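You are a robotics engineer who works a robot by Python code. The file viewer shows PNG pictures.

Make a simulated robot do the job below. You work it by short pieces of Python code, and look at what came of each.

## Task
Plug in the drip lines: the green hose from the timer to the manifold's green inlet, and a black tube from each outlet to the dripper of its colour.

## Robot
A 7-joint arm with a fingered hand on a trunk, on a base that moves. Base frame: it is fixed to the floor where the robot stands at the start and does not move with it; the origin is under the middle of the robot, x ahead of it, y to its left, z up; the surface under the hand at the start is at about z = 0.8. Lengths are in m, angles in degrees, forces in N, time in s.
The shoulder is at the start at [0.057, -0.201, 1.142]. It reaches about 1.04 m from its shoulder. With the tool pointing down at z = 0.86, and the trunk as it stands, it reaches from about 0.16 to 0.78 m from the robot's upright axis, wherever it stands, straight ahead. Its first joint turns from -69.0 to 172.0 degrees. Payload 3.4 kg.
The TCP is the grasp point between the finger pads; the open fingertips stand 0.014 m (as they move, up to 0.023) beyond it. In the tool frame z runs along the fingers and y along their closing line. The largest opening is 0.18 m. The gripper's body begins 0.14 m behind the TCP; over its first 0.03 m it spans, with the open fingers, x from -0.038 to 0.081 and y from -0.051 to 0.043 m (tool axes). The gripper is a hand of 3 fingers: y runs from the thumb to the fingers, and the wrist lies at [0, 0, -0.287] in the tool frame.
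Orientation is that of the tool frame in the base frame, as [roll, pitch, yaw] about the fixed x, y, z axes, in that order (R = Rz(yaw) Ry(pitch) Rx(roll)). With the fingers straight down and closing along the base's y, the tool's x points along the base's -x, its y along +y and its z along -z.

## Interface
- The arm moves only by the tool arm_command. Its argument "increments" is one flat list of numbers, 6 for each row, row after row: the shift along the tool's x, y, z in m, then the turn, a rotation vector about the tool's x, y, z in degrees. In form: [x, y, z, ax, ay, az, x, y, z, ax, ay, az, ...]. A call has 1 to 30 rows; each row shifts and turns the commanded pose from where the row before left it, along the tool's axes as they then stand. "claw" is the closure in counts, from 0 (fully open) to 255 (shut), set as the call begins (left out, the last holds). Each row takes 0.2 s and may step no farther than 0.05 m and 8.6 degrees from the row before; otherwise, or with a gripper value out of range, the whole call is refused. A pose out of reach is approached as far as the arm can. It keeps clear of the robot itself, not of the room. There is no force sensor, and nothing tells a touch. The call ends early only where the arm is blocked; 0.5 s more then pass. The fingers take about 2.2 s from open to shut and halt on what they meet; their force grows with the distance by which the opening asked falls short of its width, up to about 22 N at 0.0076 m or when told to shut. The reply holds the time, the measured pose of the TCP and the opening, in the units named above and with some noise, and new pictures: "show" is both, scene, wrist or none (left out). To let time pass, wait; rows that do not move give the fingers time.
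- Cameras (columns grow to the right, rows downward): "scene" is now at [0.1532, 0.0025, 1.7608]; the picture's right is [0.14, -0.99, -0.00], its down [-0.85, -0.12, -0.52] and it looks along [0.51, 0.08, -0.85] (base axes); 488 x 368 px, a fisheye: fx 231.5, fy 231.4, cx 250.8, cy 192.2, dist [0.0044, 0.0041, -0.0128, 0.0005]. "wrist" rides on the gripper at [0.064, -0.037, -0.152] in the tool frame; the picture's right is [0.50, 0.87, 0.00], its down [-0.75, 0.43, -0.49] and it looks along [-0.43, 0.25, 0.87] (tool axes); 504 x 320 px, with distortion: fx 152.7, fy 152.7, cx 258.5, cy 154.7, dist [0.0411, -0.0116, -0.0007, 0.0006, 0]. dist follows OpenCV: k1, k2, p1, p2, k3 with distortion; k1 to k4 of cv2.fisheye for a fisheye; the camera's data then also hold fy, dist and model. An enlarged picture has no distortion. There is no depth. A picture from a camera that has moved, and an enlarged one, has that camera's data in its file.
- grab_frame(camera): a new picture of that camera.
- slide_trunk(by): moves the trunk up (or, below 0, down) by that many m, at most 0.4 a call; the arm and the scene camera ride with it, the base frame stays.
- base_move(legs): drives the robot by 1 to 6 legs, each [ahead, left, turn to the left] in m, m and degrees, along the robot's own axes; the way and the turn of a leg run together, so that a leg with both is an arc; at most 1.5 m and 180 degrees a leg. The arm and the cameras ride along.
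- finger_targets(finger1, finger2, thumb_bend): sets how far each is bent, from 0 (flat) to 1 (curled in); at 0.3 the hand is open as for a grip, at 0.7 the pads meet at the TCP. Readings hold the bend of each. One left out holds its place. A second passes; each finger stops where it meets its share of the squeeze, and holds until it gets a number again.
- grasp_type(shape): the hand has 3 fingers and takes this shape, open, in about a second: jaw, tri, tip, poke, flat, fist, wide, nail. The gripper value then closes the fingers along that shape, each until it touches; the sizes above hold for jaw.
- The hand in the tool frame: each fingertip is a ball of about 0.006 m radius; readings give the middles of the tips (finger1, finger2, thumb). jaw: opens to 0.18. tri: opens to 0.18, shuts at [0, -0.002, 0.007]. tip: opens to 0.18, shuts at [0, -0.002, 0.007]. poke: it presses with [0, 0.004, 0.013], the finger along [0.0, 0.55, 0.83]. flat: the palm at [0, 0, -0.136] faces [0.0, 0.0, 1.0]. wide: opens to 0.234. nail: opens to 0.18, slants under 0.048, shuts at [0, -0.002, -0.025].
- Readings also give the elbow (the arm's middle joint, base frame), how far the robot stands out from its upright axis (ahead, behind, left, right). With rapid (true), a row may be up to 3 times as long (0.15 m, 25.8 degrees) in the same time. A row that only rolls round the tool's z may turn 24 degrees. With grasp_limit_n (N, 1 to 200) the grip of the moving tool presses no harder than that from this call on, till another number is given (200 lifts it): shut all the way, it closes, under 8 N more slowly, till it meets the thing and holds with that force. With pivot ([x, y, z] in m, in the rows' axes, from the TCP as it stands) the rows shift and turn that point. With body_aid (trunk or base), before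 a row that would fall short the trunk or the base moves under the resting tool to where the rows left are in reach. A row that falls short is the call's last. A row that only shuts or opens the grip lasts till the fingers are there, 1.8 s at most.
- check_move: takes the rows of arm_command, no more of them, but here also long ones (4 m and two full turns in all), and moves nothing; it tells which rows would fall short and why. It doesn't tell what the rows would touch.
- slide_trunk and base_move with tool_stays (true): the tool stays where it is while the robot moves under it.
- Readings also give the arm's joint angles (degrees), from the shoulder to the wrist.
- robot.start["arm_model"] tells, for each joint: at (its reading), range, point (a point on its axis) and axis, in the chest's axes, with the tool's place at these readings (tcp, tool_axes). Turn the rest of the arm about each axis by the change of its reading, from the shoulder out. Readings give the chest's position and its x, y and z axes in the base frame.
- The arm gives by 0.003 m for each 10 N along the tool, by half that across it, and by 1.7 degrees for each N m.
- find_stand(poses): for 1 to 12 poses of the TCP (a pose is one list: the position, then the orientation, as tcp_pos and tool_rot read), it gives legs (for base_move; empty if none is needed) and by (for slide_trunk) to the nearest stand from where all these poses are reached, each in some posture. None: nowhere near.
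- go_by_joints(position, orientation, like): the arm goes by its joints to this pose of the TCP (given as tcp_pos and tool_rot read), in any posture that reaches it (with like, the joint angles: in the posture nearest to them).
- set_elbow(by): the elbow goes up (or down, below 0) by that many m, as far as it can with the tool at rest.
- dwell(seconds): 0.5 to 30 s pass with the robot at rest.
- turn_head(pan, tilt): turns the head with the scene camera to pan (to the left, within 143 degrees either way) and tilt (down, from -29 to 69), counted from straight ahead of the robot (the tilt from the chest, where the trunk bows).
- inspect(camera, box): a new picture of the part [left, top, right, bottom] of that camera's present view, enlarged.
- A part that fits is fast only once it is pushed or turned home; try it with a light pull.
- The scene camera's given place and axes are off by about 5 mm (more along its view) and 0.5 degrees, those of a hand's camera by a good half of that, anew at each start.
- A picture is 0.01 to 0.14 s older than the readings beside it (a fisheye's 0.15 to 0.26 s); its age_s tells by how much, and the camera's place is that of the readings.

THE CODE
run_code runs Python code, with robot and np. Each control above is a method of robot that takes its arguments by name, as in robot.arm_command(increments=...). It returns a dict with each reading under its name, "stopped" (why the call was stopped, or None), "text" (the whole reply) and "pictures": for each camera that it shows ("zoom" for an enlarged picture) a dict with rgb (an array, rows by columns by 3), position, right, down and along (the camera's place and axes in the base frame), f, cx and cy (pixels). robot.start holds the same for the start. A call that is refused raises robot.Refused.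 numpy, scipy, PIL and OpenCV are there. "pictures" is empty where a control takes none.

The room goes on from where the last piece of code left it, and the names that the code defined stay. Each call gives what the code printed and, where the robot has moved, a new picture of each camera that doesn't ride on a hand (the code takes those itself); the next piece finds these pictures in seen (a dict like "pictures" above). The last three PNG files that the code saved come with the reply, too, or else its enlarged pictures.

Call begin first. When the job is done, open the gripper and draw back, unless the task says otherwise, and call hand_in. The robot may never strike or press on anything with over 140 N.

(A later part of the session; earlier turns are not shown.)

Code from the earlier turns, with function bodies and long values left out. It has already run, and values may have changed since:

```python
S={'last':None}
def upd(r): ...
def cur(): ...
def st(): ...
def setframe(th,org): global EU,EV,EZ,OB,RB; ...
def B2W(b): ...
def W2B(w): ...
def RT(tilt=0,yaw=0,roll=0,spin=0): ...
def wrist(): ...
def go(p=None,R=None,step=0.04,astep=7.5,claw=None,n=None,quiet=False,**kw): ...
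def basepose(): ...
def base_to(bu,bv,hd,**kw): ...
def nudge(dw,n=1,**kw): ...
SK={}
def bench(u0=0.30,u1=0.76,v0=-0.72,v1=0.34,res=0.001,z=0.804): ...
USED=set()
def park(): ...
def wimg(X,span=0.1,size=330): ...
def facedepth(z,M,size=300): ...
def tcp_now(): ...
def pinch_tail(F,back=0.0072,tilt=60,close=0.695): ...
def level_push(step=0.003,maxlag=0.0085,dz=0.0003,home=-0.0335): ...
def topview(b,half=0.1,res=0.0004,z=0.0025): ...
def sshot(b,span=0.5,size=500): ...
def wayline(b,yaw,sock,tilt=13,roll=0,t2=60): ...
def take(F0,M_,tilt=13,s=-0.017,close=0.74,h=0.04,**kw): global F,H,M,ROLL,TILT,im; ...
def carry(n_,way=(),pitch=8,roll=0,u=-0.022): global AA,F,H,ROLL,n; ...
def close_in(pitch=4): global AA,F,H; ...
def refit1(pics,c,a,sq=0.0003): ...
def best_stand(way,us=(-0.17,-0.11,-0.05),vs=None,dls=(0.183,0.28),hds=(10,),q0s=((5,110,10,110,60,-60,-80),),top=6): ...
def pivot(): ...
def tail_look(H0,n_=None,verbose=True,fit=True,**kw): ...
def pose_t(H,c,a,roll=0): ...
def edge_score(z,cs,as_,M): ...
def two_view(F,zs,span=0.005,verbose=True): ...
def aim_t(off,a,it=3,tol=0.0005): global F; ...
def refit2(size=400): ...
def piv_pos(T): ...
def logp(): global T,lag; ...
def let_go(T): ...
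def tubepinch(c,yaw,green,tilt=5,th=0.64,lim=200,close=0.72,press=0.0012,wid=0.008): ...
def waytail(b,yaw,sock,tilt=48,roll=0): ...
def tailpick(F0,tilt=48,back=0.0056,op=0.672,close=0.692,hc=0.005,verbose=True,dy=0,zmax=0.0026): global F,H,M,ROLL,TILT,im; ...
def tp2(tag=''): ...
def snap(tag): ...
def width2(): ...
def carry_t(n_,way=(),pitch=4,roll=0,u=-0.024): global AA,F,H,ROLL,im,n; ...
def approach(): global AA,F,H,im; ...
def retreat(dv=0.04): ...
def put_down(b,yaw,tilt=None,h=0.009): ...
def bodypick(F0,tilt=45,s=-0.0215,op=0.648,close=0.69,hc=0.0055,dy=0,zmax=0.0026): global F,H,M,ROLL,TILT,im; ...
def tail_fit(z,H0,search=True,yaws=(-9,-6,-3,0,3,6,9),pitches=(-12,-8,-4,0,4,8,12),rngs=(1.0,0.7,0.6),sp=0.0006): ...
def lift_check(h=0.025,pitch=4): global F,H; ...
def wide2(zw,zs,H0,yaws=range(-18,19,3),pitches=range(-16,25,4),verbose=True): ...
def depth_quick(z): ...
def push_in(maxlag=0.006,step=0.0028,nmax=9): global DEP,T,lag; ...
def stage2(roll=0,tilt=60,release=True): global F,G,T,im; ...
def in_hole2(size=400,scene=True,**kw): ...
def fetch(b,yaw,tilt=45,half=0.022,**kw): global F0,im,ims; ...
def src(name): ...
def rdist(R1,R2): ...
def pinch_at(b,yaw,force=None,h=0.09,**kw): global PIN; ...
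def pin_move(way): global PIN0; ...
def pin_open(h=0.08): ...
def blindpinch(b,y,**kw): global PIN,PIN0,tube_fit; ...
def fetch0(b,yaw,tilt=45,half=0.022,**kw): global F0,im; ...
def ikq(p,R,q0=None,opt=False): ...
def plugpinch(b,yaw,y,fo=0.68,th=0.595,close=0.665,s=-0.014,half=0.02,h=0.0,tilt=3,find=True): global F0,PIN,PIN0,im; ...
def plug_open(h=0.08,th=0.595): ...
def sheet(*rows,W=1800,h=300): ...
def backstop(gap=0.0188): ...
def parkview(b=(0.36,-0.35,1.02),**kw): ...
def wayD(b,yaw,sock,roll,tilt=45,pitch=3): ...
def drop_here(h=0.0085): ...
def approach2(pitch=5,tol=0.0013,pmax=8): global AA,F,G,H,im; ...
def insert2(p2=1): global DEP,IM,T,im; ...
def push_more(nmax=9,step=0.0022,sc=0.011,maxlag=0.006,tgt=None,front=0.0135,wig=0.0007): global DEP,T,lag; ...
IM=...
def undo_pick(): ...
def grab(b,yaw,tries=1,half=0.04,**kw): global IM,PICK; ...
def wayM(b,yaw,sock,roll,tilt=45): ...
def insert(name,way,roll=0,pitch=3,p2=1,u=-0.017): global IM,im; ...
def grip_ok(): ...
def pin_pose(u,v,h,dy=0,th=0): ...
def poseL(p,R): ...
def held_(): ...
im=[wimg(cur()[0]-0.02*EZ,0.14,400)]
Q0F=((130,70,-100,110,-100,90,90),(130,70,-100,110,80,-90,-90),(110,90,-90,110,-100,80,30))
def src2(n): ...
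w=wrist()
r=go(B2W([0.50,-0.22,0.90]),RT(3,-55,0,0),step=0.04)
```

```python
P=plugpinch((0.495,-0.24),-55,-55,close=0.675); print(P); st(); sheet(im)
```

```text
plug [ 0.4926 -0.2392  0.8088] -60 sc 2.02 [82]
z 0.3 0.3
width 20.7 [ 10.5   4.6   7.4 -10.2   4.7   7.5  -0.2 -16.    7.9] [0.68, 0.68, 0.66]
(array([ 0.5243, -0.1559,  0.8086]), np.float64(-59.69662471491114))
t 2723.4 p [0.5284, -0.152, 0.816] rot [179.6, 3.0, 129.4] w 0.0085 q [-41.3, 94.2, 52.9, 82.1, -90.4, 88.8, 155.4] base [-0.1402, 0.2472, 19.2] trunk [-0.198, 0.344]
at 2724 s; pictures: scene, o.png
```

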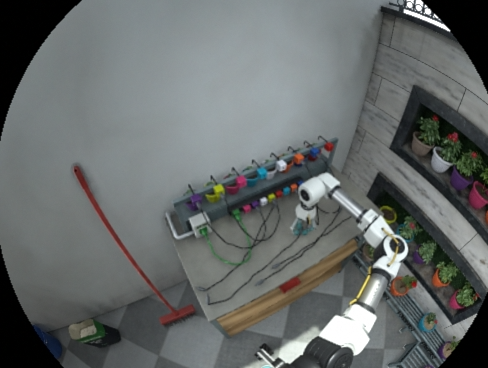

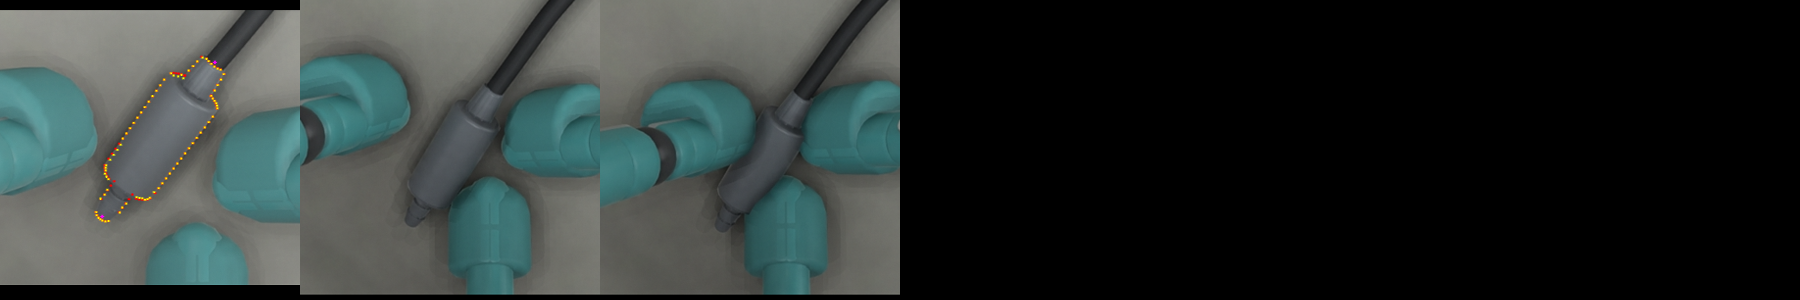

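```python
ok=pin_move([(0.50,-0.245,0.004,0),(0.55,-0.265,0.006,10),(0.605,-0.275,0.006,22),(0.585,-0.262,0.004,25),(0.585,-0.262,0.0003,25)])
a=wimg(cur()[0],0.12,400)
if ok: plug_open(0.09)
st(); sheet([a,wrist()['rgb']],[bench()],h=400)
```

```text
True width 21.4
True width 21.4
True width 21.5
True width 21.5
True width 21.7
t 2733.4 p [0.6217, -0.16, 0.9077] rot [179.4, 3.4, 154.4] w 0.023 q [-39.3, 111.1, 47.8, 57.1, -77.7, 89.7, 118.4] base [-0.1402, 0.2472, 19.2] trunk [-0.198, 0.344]
at 2733 s; pictures: scene, o.png
```

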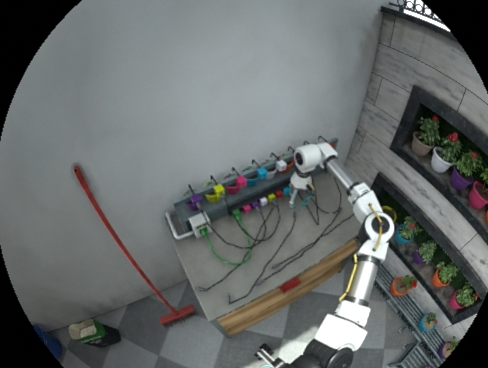

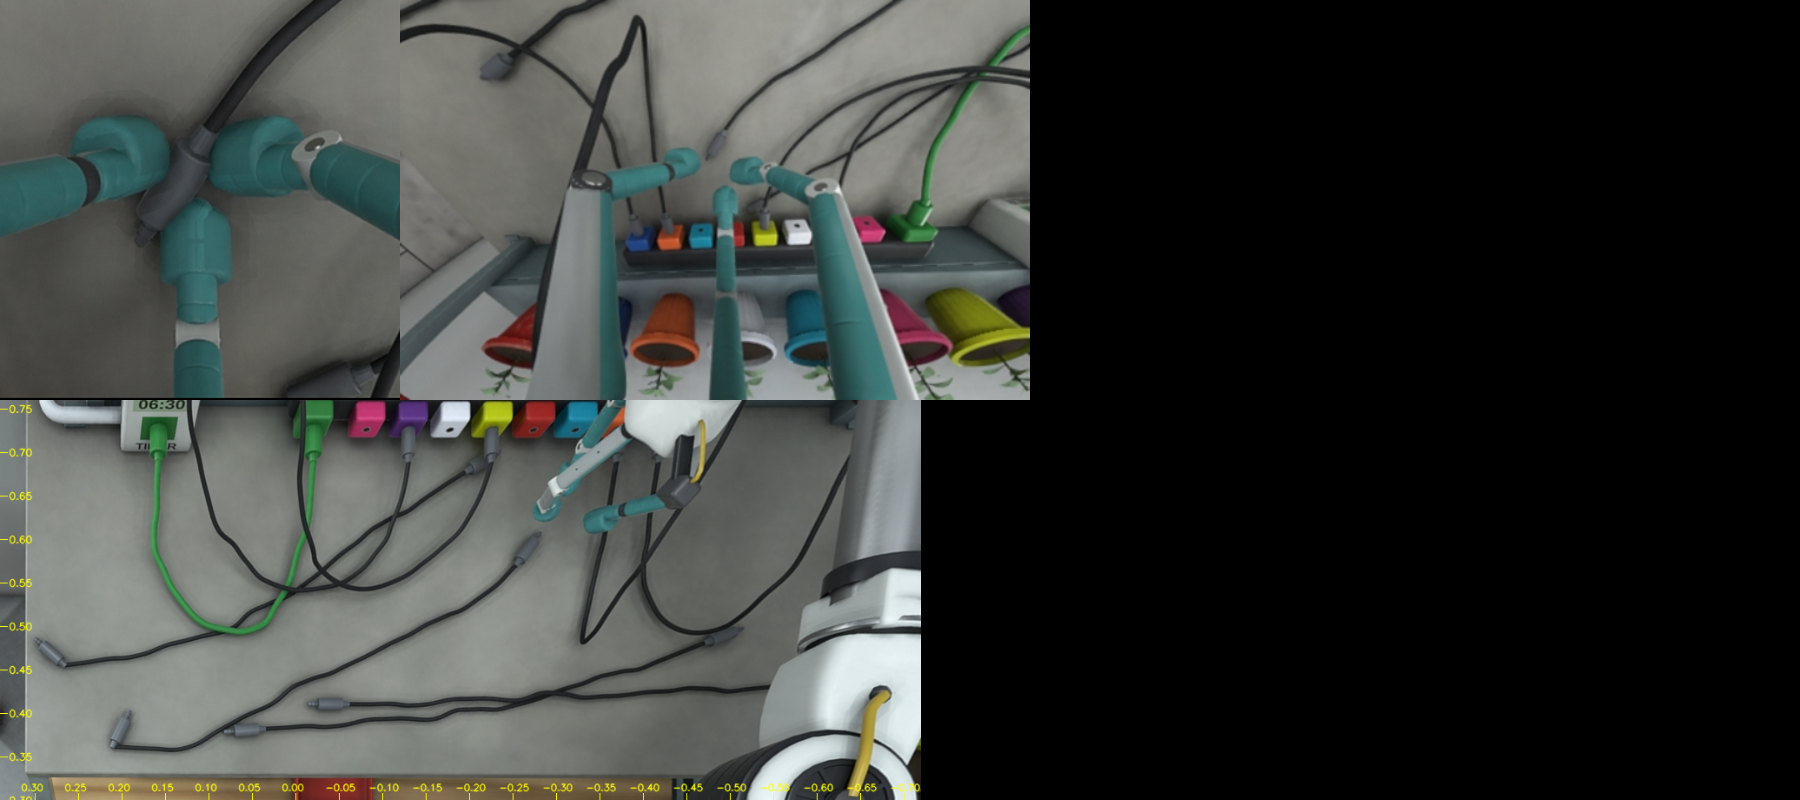

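```python
r=go(B2W([0.54,-0.22,0.92]),RT(25,-35,0,-50),step=0.03); print(r['ok']); st()
ok=grab((0.587,-0.264),-35,tries=2,tilt=45,s=-0.021,th=0.56,half=0.025); print(ok); st(); sheet(IM)
```

```text
True
t 2735.5 p [0.5676, -0.1312, 0.9199] rot [-160.3, 15.6, -153.5] w 0.023 q [-19.2, 92.0, 46.6, 97.9, -106.7, 90.7, 92.1] base [-0.1402, 0.2472, 19.2] trunk [-0.198, 0.344]
hunt [ 0.597 -0.276  0.809] -35 1.73
bodypick err mm: s -0.2 y -0.1 z 1.4 [76] plug z 6.2 [[0.0173, 0.0085, 0.0072], [-0.0171, 0.008, 0.0071]]
   now s -0.9 y -1.3 z 2.4 [[0.0166, 0.0096, 0.0079], [-0.016, 0.0101, 0.0069]]
   now s -0.3 y -1.0 z -0.1 [[0.0178, 0.0067, 0.006], [-0.0173, 0.0064, 0.0057]]
a [ 11.    7.9   8.1 -12.    8.8   7.6   0.1 -38.7   7.4] [0.67, 0.66, 0.56]
b z 816.0 [ 11.7   4.6   9.2  -9.9   5.7   8.3   0.1 -38.7   7.4] [0.67, 0.68, 0.56]
2748.1  ang [-24.4   0.3] inhand [12.4 48.6] e [-6.8 -1.  -0.9] [53] rms 0.83 sc 1.44 piv [-1.1 12.3  9. ]
width 22.0 [  9.9   9.9   8.8 -12.1  14.7   9.1   0.1 -38.7   7.4] [0.66, 0.65, 0.56]
bad grip
hunt [ 0.598 -0.276  0.809] -33 1.79
bodypick err mm: s 0.3 y -0.2 z 2.1 [75] plug z 5.9 [[0.0168, 0.0082, 0.0071], [-0.0183, 0.0083, 0.0069]]
   now s 0.2 y -0.8 z 3.4 [[0.0179, 0.0105, 0.0077], [-0.016, 0.0102, 0.0072]]
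   now s 0.2 y -0.0 z -0.2 [[0.0161, 0.0074, 0.0052], [-0.0176, 0.006, 0.0063]]
a [ 13.6   9.8   5.2 -12.4   9.5   4.5   0.1 -38.7   7.4] [0.66, 0.67, 0.56]
b z 817.9 [ 11.2   8.1   6.6 -11.    7.3   7.    0.1 -38.7   7.4] [0.67, 0.67, 0.56]
2766.9  ang [-34.7   2.5] inhand [-0.3 45. ] e [-7.  -0.7  0.1] [58] rms 0.90 sc 2.06 piv [-0.6 10.1  8.2]
width 21.9 [ 10.3  10.2   8.2 -11.6  10.    8.1   0.1 -38.7   7.4] [0.67, 0.66, 0.56]
True
t 2766.9 p [0.6118, -0.1726, 0.8266] rot [-132.7, -0.1, -115.5] w 0.0342 q [-31.5, 81.6, 45.9, 109.1, -136.8, 70.2, 63.6] base [-0.1401, 0.2472, 19.2] trunk [-0.198, 0.344]
at 2767 s; pictures: scene, o.png
```

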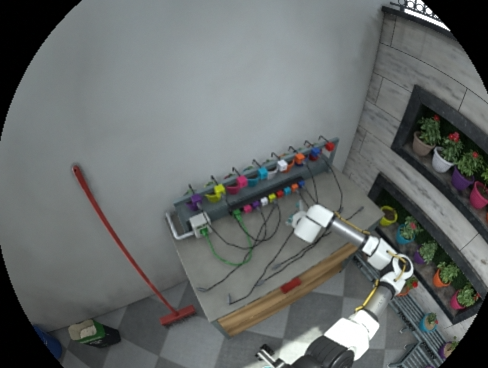

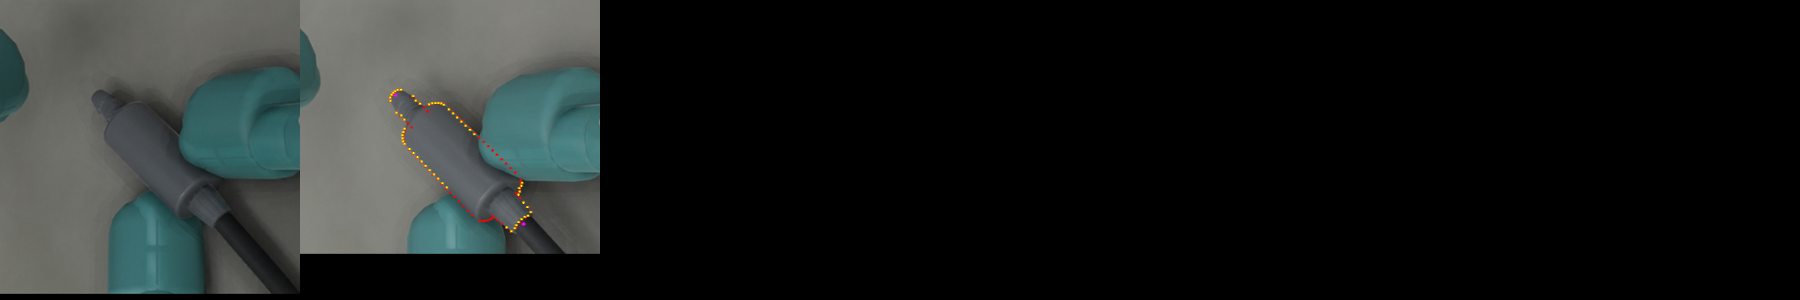

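```python
ok=insert('Mcyan',way=[([0.63,-0.29,0.835],-18,3,-9)],roll=-16,pitch=3,p2=1); print(ok); st(); sheet(IM)
```

```text
True width 21.9 [-33.4, 83.2, 46.9, 89.6, -115.5, 45.4, 6.2]
2769.4 holes 3 True tip [-16.4  -0.   -1.5] ang [-2.8  5.4] inhand [-4.1 43.5] e [-6.6 -0.5 -1. ] [55] rms 0.75 sc 1.90 piv [-0.6 10.1  8.2]
two views: t [1.  0.5] sc 1.83 [56, 49] rms 0.67 tip [-15.9   0.1  -2.2] [-2.9  6. ] e [-6.1 -0.3 -2. ] sd [0.06 0.03 0.1  0.13 0.28]
 [ 10.3  10.2   8.2 -11.6  10.    8.1   0.1 -38.7   7.4] [0.67, 0.66, 0.56]
  aim [-5.2  0.5  0.5] [-0.3  1.2] 3 True
two views: t [0. 1.] sc 1.84 [50, 38] rms 0.80 tip [-4.8  0.4  2.6] [-0.7  6.5] e [-5.9 -0.2 -3.2] sd [0.07 0.04 0.12 0.17 0.47]
two views: t [0.5 1.5] sc 1.94 [46, 30] rms 0.74 tip [-3.1 -0.2  1.4] [-0.3  5.5] e [-6.3 -0.4 -2. ] sd [0.07 0.05 0.12 0.16 0.34]
 [ 10.3  10.2   8.2 -11.6  10.    8.1   0.1 -38.7   7.4] [0.67, 0.66, 0.56]
  cmd 0.2 lag 0.2 piv [-32.5   1.3   1.9] [ 10.  10.   7. -12.  10.   8.] depth [ 0.9  9.5 -4.  -2. ]
  cmd 2.4 lag 0.6 piv [-31.2   0.8   0.4] [ 10.  11.   8. -12.  12.   8.] depth [1.1 2.5 0.  4. ]
  cmd 4.6 lag 1.8 piv [-30.5  -0.9   1.7] [ 11.  11.   7. -12.  13.   8.] depth [1.  2.5 2.  1. ]
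  cmd 6.8 lag 1.9 piv [-28.8   0.1   0.1] [ 10.  12.   8. -12.  13.   8.] depth [1.  3.5 0.  4. ]
  cmd 9.0 lag 1.0 piv [-25.7   1.4   2.2] [ 10.  12.   8. -12.  13.   8.] depth [ 0.9  4.5 -2.   1. ]
  cmd 11.2 lag 0.7 piv [-23.3   0.1   1.7] [ 10.  12.   7. -12.  13.   8.] depth [ 1.  4.  2. -2.]
  cmd 13.4 lag -0.3 piv [-18.2   2.    2.7] [ 10.   5.   7. -14.  14.   8.] depth [ 0.9  4.5  2.  -2. ]
False
t 2788.2 p [0.7207, -0.1861, 0.8587] rot [-137.3, -16.1, -77.3] w 0.0287 q [-34.6, 93.0, 42.8, 79.3, -102.5, 43.9, -1.8] base [-0.1401, 0.2472, 19.2] trunk [-0.198, 0.344]
at 2788 s; pictures: scene, o.png
```

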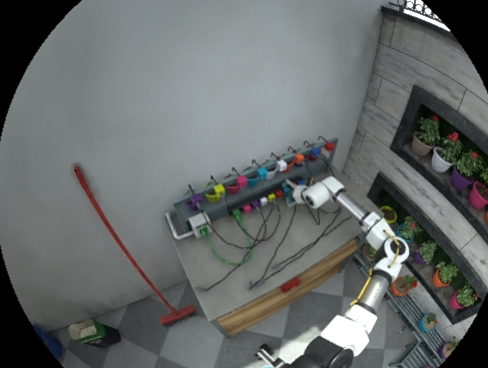

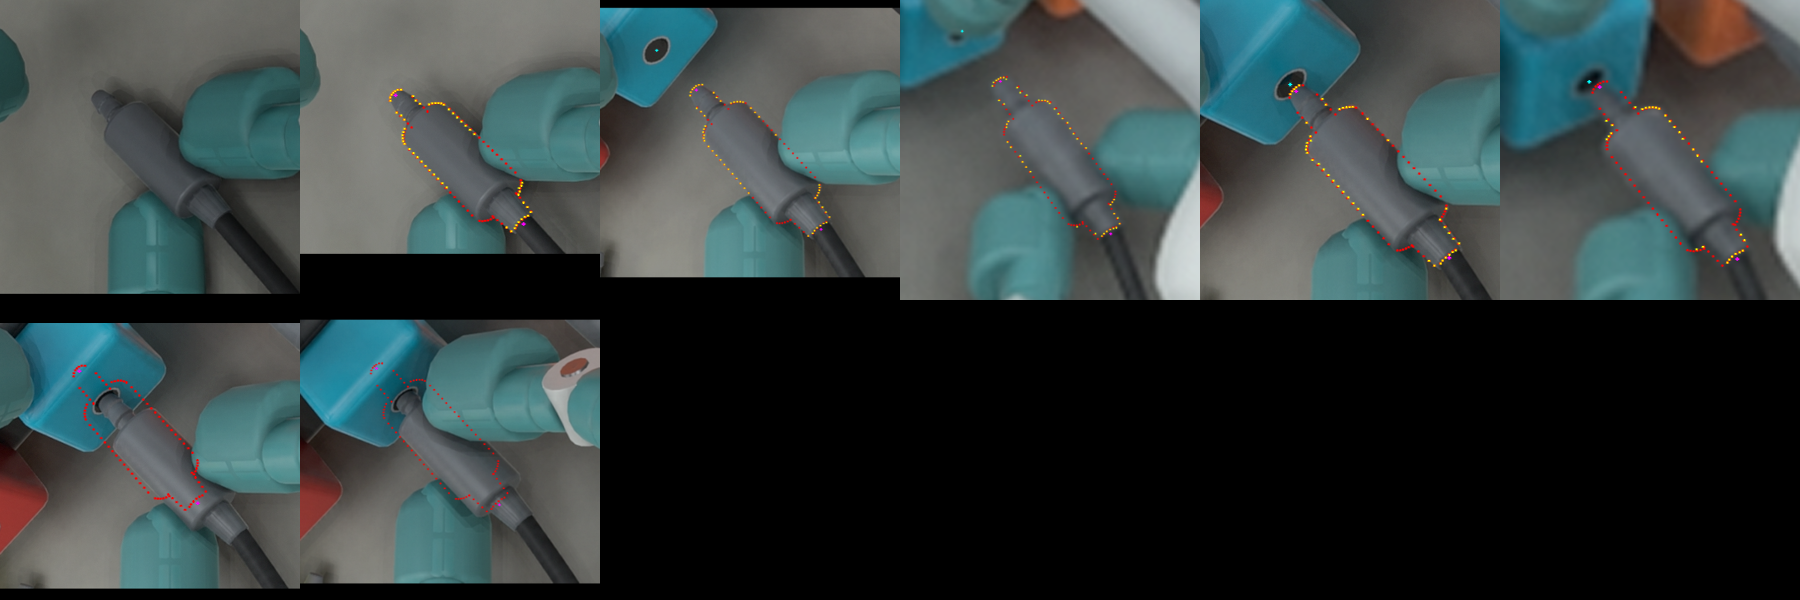

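```python
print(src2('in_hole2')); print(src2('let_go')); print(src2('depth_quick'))
a=wimg(SK['Mcyan']-0.012*EU,0.05,500); b=sshot(W2B(SK['Mcyan']-0.012*EU),0.08,500); tp2(); sheet([a,b],h=500)
```

```text
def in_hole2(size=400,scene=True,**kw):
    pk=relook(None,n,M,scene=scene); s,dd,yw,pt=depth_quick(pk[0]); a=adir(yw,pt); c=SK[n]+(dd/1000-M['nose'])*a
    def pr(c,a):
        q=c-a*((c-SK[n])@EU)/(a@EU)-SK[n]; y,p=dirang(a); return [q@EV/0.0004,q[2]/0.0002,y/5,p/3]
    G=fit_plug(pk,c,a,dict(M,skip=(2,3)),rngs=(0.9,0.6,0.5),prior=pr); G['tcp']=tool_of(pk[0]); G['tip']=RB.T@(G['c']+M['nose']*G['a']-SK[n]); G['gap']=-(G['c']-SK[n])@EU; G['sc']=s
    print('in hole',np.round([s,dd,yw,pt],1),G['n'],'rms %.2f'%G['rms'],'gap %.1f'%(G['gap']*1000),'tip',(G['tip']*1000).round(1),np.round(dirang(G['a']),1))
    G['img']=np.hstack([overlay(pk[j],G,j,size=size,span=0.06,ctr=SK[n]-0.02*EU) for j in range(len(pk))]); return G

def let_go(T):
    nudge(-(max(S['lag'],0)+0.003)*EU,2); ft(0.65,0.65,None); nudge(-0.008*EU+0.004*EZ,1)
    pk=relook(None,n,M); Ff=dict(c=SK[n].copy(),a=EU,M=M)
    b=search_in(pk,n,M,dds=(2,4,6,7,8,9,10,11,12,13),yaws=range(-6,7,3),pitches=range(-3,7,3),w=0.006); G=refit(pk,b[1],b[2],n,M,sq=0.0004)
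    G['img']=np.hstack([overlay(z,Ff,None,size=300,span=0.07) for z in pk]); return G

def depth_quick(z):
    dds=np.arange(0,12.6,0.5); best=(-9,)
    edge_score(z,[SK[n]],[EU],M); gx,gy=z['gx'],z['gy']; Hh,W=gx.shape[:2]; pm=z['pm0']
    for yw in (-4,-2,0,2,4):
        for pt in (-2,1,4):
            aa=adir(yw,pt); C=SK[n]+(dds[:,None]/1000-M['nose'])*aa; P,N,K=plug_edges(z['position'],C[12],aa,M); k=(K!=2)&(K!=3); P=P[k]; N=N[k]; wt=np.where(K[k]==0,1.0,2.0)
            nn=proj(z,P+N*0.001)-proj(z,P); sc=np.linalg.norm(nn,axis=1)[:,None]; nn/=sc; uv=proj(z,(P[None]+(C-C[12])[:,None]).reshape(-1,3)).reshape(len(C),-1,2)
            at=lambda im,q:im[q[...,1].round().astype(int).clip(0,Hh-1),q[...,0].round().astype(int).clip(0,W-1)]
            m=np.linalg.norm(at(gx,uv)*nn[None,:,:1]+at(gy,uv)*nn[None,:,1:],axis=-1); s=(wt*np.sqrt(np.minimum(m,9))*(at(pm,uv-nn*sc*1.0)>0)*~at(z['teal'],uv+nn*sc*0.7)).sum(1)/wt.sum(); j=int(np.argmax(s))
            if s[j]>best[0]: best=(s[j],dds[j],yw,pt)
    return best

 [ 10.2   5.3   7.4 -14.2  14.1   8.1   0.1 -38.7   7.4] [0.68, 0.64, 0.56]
at 2788 s; pictures: o.png
```

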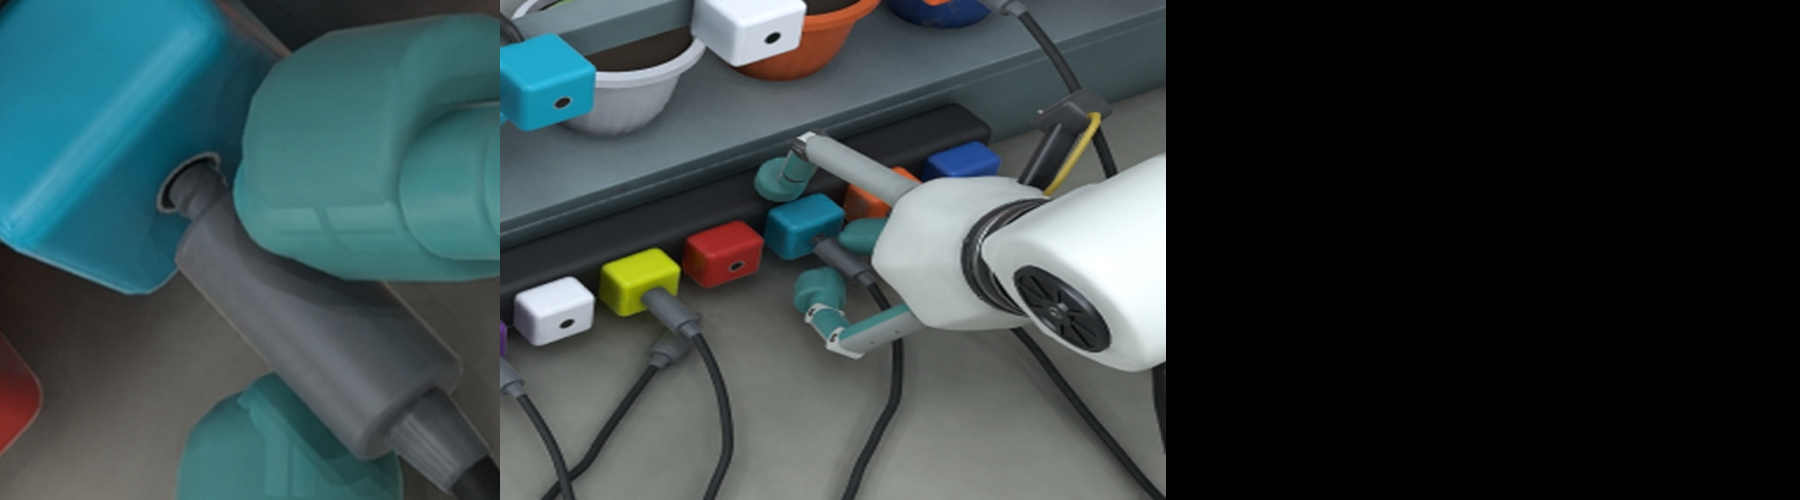

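```python
S['lag']=0.001
G=stage2(roll=-16); st(); sheet(im)
```

```text
in hole [1.6 4.  2.  1. ] [36, 40] rms 0.63 gap 5.9 tip [5.8 0.4 0.7] [1.5 4.9]
pinch err [-0.1  0.2  0.7] 1
 [  6.1   3.2   7.4  -9.5   4.4   6.7   0.5 -36.    6.7] [0.7, 0.69, 0.57]
  cmd 1.0 lag 0.5 piv [-39.5  -0.   -0.2] [  6.   3.   6. -10.   4.   7.] depth [ 0.8  7.5 -2.   1. ]
  cmd 3.8 lag 2.0 piv [-38.7   0.3  -0.2] [  6.   4.   7. -10.   6.   6.] depth [ 0.7  9.  -4.   4. ]
  cmd 6.6 lag 4.0 piv [-37.7  -0.9  -2.3] [  6.   6.   8. -10.   7.   8.] depth [ 0.9  4.   4.  -2. ]
  cmd 7.6 lag 5.4 piv [-35.3  -1.5   0.8] [10.  2.  9. -8.  3.  9.] depth [ 0.7 12.5 -2.   4. ]
  cmd 10.4 lag 1.6 piv [-33.6   0.4  -1.5] [  8.   8.   7. -11.   9.   6.] depth [ 0.7 10.5 -4.   1. ]
  cmd 13.2 lag 3.5 piv [-28.2  -2.6   4.1] [14. -4.  8. -5.  9.  8.] depth [ 0.7 11.5  2.  -2. ]
in hole [ 1.3 11.5  0.  -2. ] [30, 29] rms 0.77 gap -0.3 tip [12.1  0.1  0.5] [-0.4  0.1]
t 2804.5 p [0.694, -0.193, 0.8591] rot [-119.9, -16.0, -81.5] w 0.0327 q [-28.9, 74.7, 43.7, 92.2, -120.1, 33.3, 2.6] base [-0.1402, 0.2472, 19.2] trunk [-0.198, 0.344]
at 2804 s; pictures: scene, o.png
```

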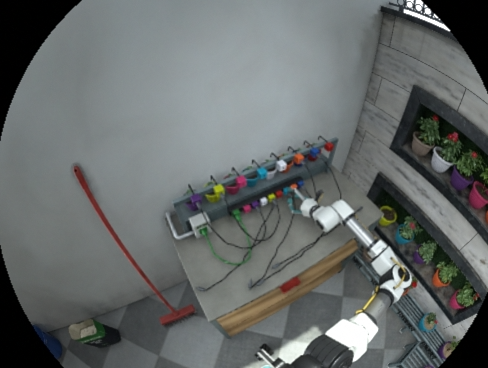

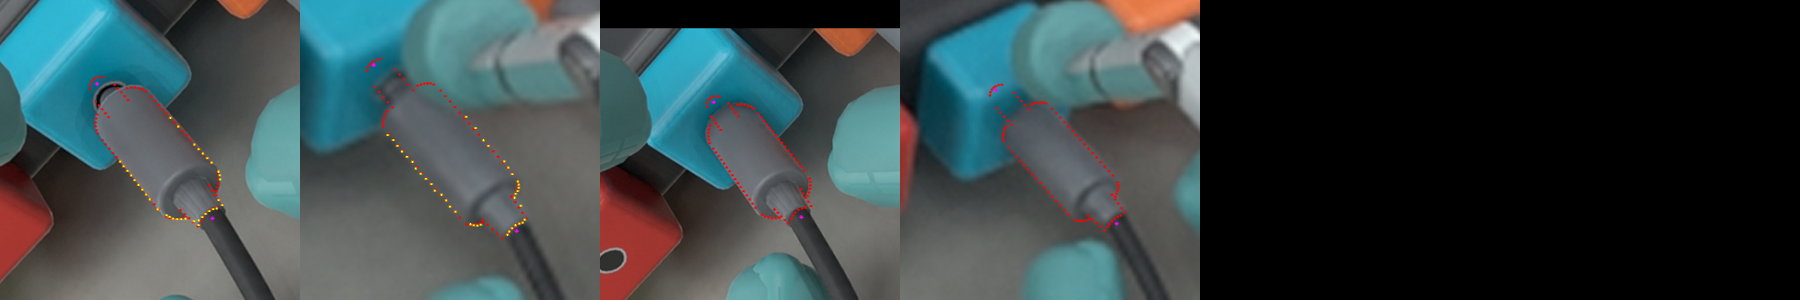

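```python
USED.add('Mcyan'); print(USED)
nudge(-0.02*EU+0.05*EZ+0.005*EV,3); nudge(-0.06*EU+0.06*EZ+0.04*EV,3)
r=go(B2W([0.50,-0.16,1.02]),RT(55,0,0,-90),step=0.03); st()
r=go(B2W([0.42,-0.25,1.08]),RT(55,15,0,-90),step=0.03); st()
sheet([bench()],[wrist()['rgb'],sshot((0.66,-0.3,0.9),0.45,470)],h=470)
```

```text
{'Dblue', 'T', 'Myellow', 'Mcyan', 'Dpurple', 'Mpurple', 'Dorange', 'Dyellow', 'Mblue', 'G', 'Morange'}
t 2808.3 p [0.5178, -0.0809, 1.0203] rot [-125.0, 0.2, -80.6] w 0.0327 q [-26.5, 65.1, 76.0, 122.5, -106.3, 77.0, 16.0] base [-0.1402, 0.2472, 19.2] trunk [-0.198, 0.344]
t 2809.9 p [0.4558, -0.1821, 1.0791] rot [-125.1, 0.4, -66.4] w 0.0327 q [-23.3, 60.6, 89.9, 104.2, -86.8, 91.6, -17.6] base [-0.1403, 0.2472, 19.2] trunk [-0.198, 0.344]
at 2810 s; pictures: scene, o.png
```

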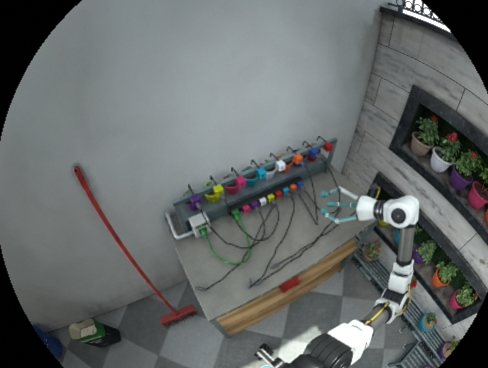

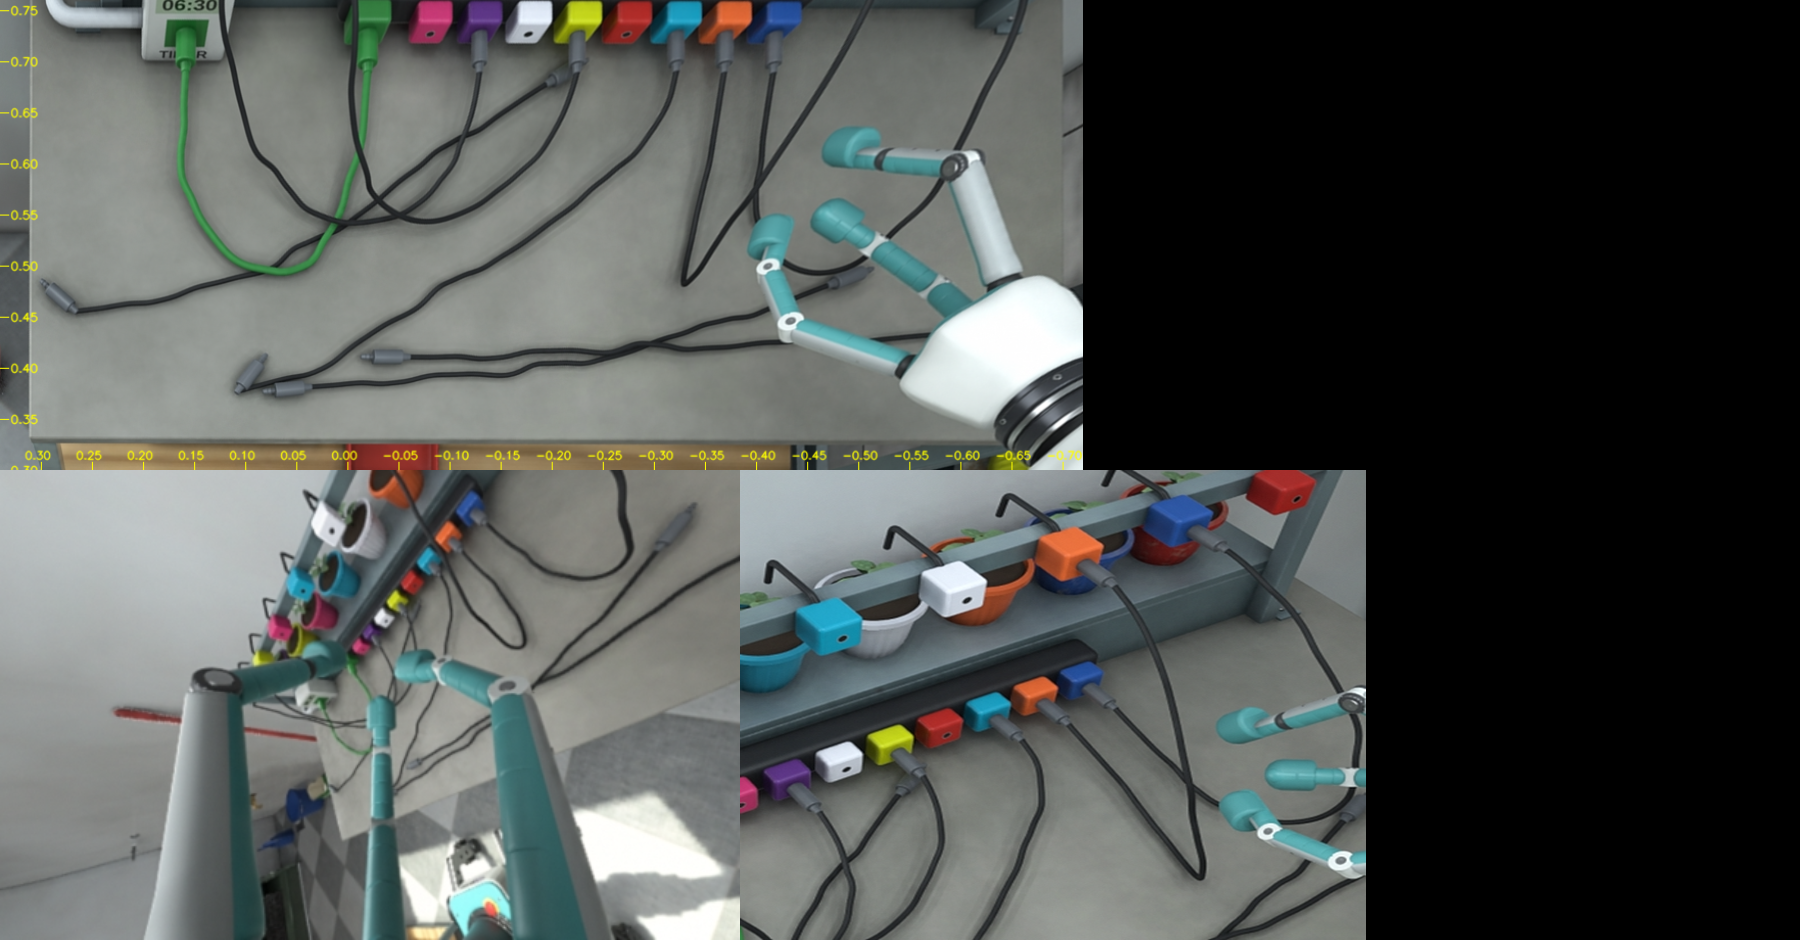

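```python
r=go(B2W([0.43,-0.10,1.0]),RT(25,15,0,-90),step=0.035); st()
r=go(B2W([0.42,-0.04,0.92]),RT(3,90,0,0),step=0.035); st()
r=robot.set_elbow(by=0.1); upd(r); st()
sheet([wrist()['rgb']],h=500)
```

```text
t 2812.2 p [0.44, -0.0352, 1.0007] rot [-155.2, -0.1, -66.3] w 0.0327 q [-31.8, 81.2, 78.0, 114.1, -87.5, 100.2, 11.8] base [-0.1401, 0.2472, 19.2] trunk [-0.198, 0.344]
t 2813.7 p [0.4203, 0.0257, 0.9193] rot [-179.8, 2.7, -81.0] w 0.0327 q [-40.5, 97.8, 66.7, 107.5, -79.1, 100.6, 35.7] base [-0.1401, 0.2472, 19.2] trunk [-0.198, 0.344]
t 2815.8 p [0.4219, 0.0261, 0.9179] rot [-179.7, 2.7, -81.0] w 0.0327 q [2.9, 110.5, 10.8, 108.1, -68.1, 83.9, 30.7] base [-0.1403, 0.2472, 19.2] trunk [-0.198, 0.344]
at 2816 s; pictures: scene, o.png
```

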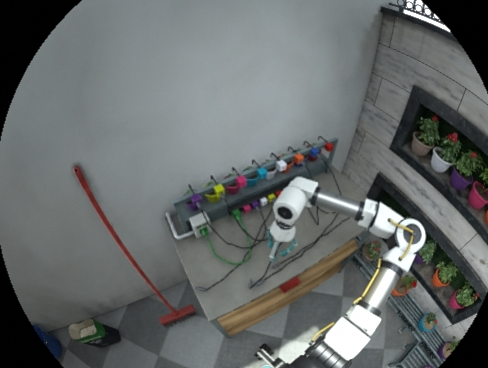

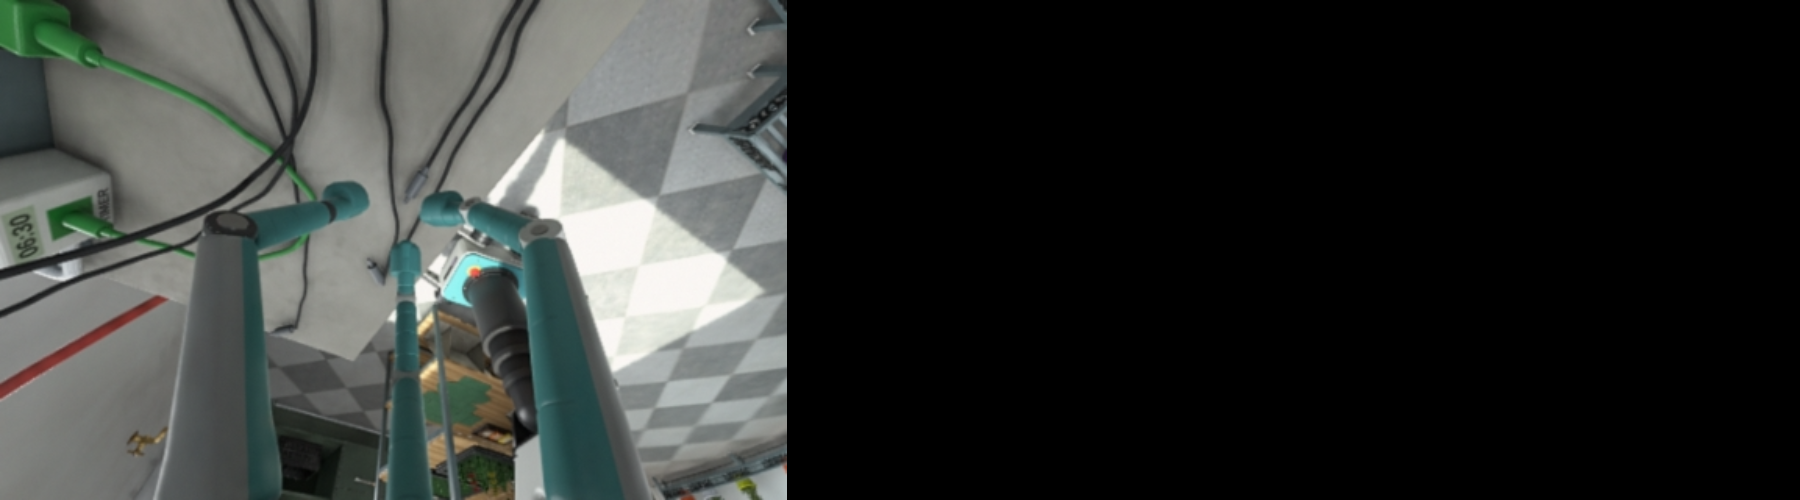

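```python
P=plugpinch((0.411,-0.04),90,90,close=0.68); print(P); I1=list(im)
if P is not None:
    ok=pin_move([(0.413,-0.035,0.012,0),(0.435,0.03,0.025,-5),(0.44,0.12,0.025,0)])
    I1.append(wimg(cur()[0],0.12,300))
st(); sheet(I1,[bench()],h=400)
```

```text
plug [ 0.4106 -0.0403  0.8075] 90 sc 2.23 [74]
z -0.9 -0.9
width 21.2 [ 10.3   7.    8.  -10.1   8.    7.4   0.4 -13.7   9. ] [0.67, 0.68, 0.68]
(array([0.4068, 0.0216, 0.8086]), np.float64(90.15019852421136))
True width 20.2
True width 20.2
True width 20.2
t 2826.5 p [0.4142, 0.1852, 0.8442] rot [-179.7, 3.0, -80.9] w 0.0085 q [-25.7, 131.9, 25.3, 111.9, -62.4, 59.7, 47.2] base [-0.1401, 0.2472, 19.2] trunk [-0.198, 0.344]
at 2826 s; pictures: scene, o.png
```

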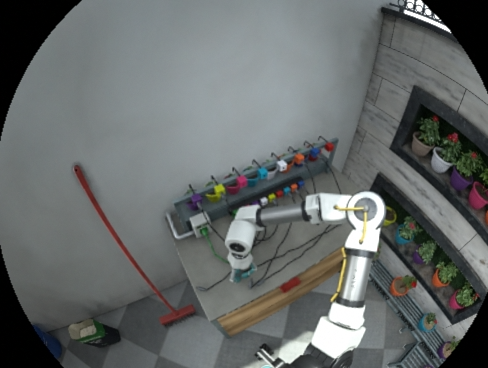

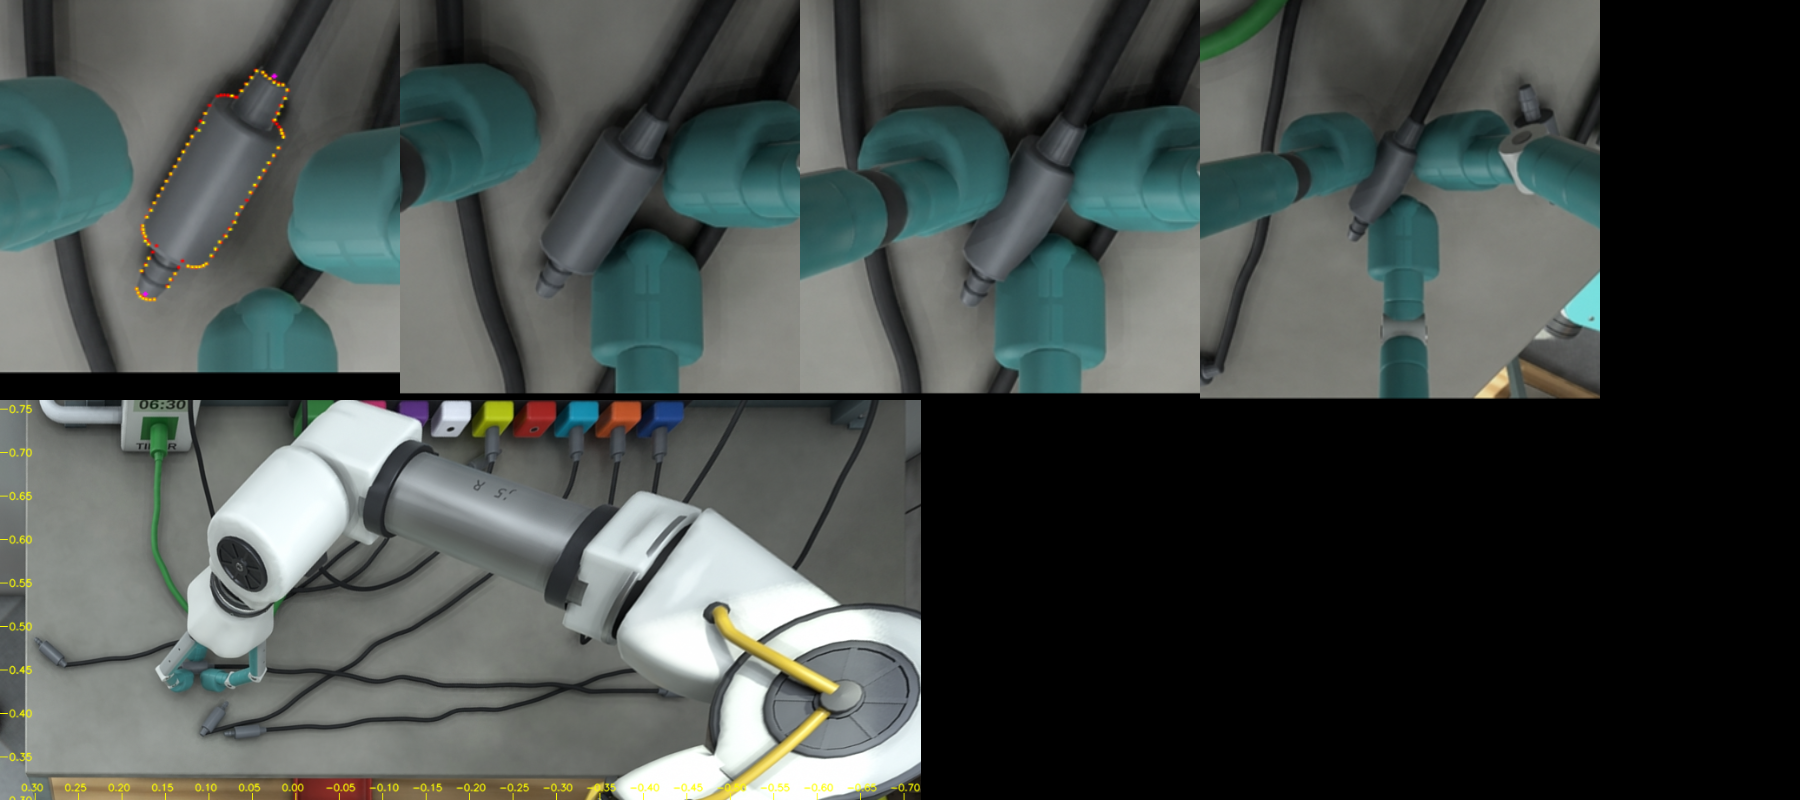

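```python
base_to(-0.10,0.40,10,tool_stays=True); st(); tp2()
ok=pin_move([(0.432,0.20,0.02,3),(0.42,0.265,0.012,5)])
st(); sheet([wimg(cur()[0],0.12,400)],[bench()],h=400)
```

```text
base [-0.0983  0.4015 10.53  ]
t 2831.6 p [0.413, 0.1854, 0.8426] rot [-179.5, 3.0, -80.8] w 0.0085 q [-11.9, 112.9, 13.7, 108.7, -70.8, 71.5, 33.0] base [-0.159, 0.3815, 19.4] trunk [-0.2, 0.343]
 [ 11.5   5.1   6.8  -9.1   6.2   7.4   0.1 -14.6   9.6] [0.68, 0.68, 0.68]
True width 20.2
True width 20.2
t 2834.2 p [0.3699, 0.3235, 0.8265] rot [179.9, 2.8, -76.0] w 0.0085 q [-27.3, 132.8, 25.2, 114.9, -63.9, 57.3, 45.9] base [-0.159, 0.3815, 19.4] trunk [-0.2, 0.343]
at 2834 s; pictures: scene, o.png
```

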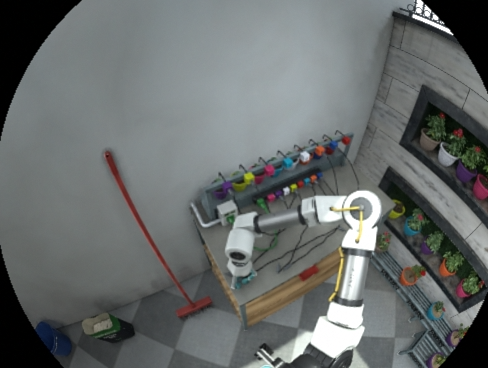

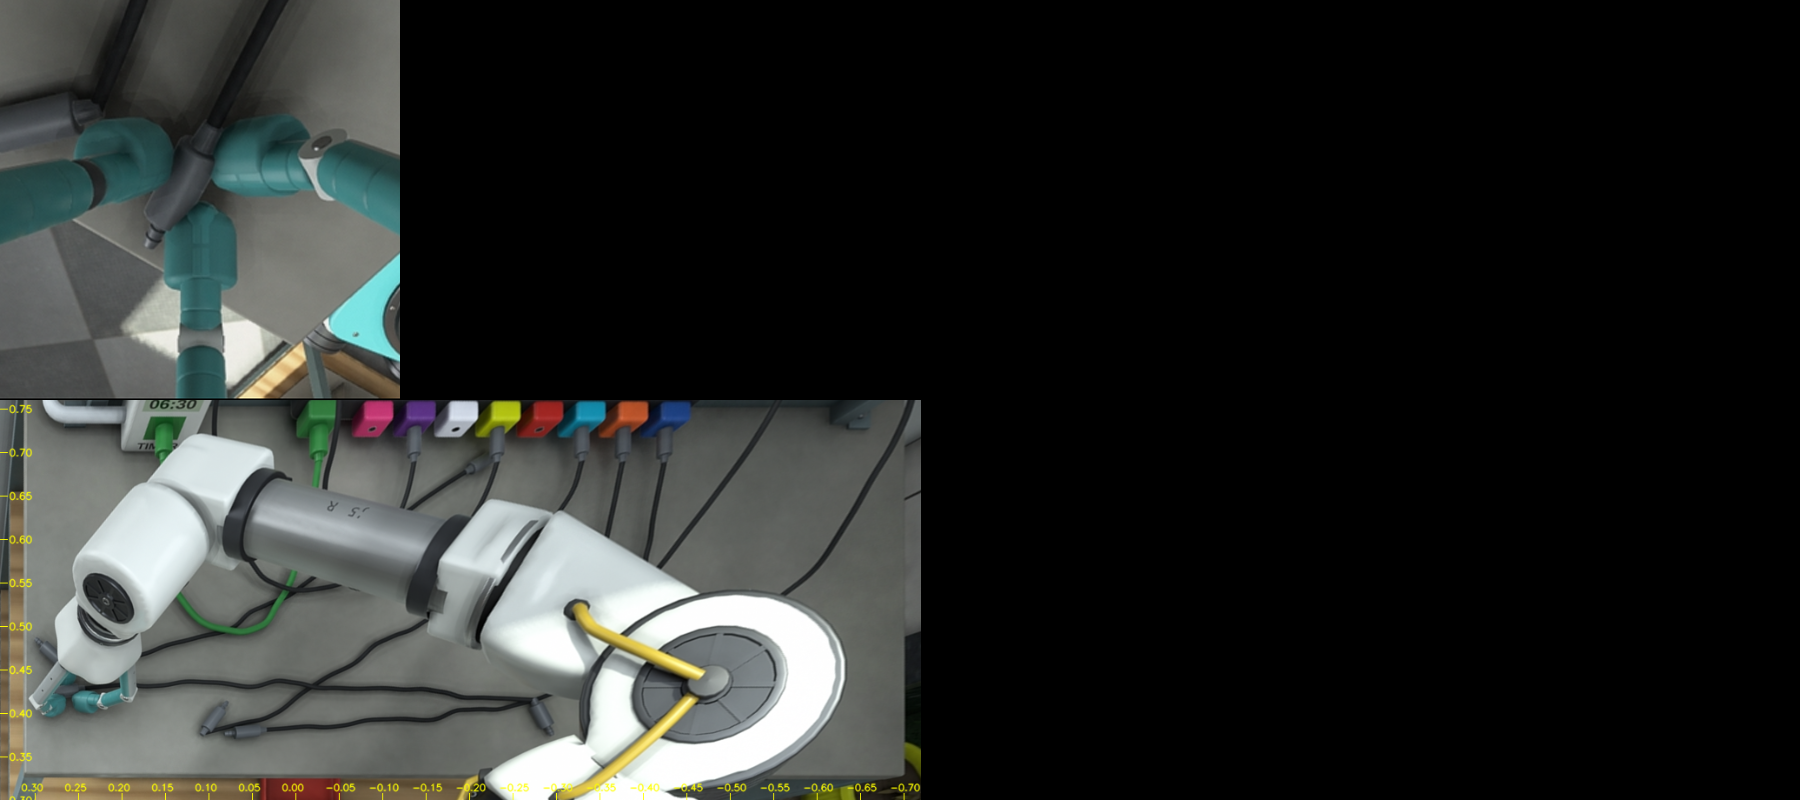

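```python
ok=pin_move([(0.405,0.265,0.008,5),(0.405,0.263,0.0003,5)]); plug_open(0.1); 
r=go(B2W([0.42,0.05,0.95]),RT(3,90,0,0),step=0.04); base_to(-0.10,0.27,10); st()
r=go(B2W([0.42,-0.2,0.95]),RT(3,45,0,0),step=0.04); st()
sheet([wimg(B2W([0.40,-0.283,0.81]),0.15,470),bench()],h=470)
```

```text
True width 20.2
True width 20.2
base [-0.1033  0.2767 10.53  ]
t 2844.7 p [0.419, -0.0064, 0.9544] rot [-179.9, 2.5, -80.8] w 0.0235 q [8.6, 104.8, 12.7, 103.4, -71.4, 95.2, 26.5] base [-0.1469, 0.2585, 19.3] trunk [-0.201, 0.341]
t 2846.6 p [0.4481, -0.1347, 0.949] rot [179.9, 3.2, -126.2] w 0.0234 q [41.0, 103.8, -21.3, 90.5, -75.9, 96.6, 51.2] base [-0.1471, 0.2563, 19.4] trunk [-0.201, 0.341]
at 2847 s; pictures: scene, o.png
```

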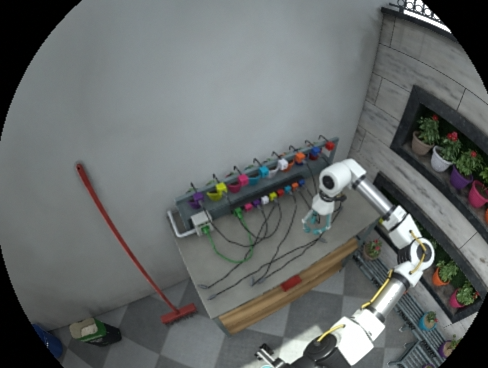

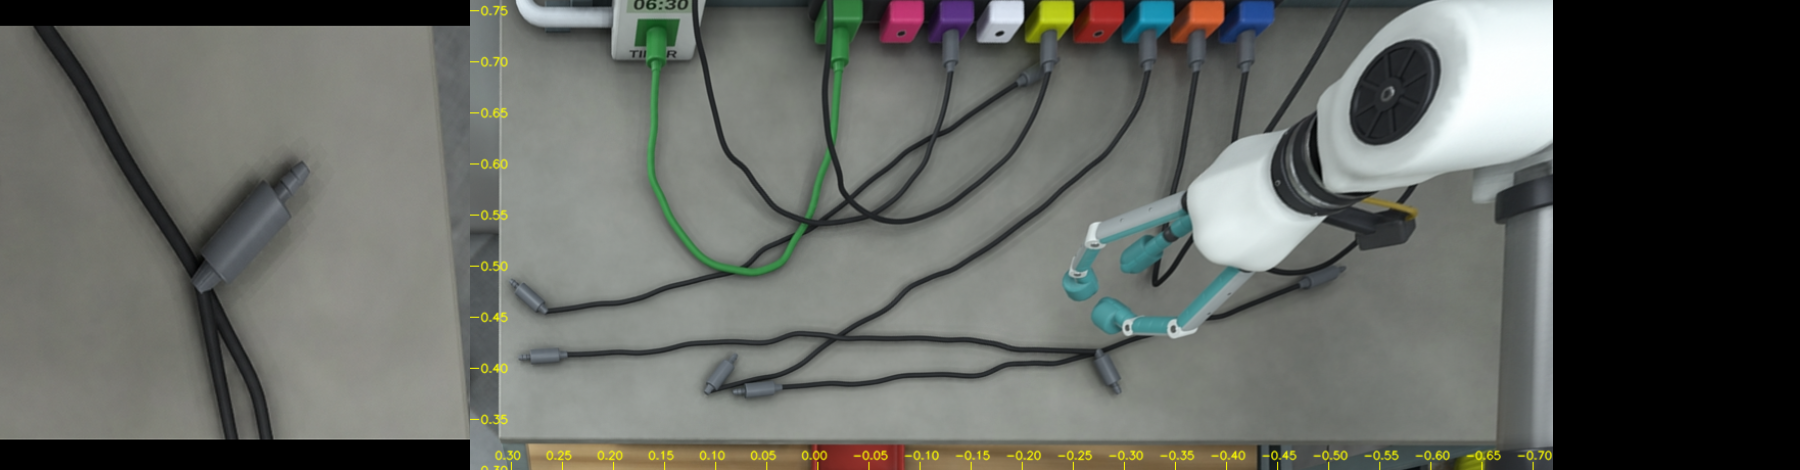

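```python
P=plugpinch((0.397,-0.283),-152,28,close=0.68,s=-0.012); print(P); st(); sheet(im)
```

```text
plug [ 0.3965 -0.2831  0.8078] -151 sc 2.03 [71]
z -1.0 -1.0
width 20.8 [ 10.2   7.7   7.7  -9.4   6.7   7.2  -0.2 -13.6   8.7] [0.67, 0.67, 0.68]
(array([ 0.4276, -0.2125,  0.8086]), np.float64(-151.2650212526761))
t 2853.6 p [0.4254, -0.2101, 0.8165] rot [-179.8, 2.6, -142.5] w 0.0083 q [47.8, 110.8, -53.6, 92.3, -72.5, 72.3, 56.6] base [-0.141, 0.255, 19.3] trunk [-0.201, 0.341]
at 2854 s; pictures: scene, o.png
```

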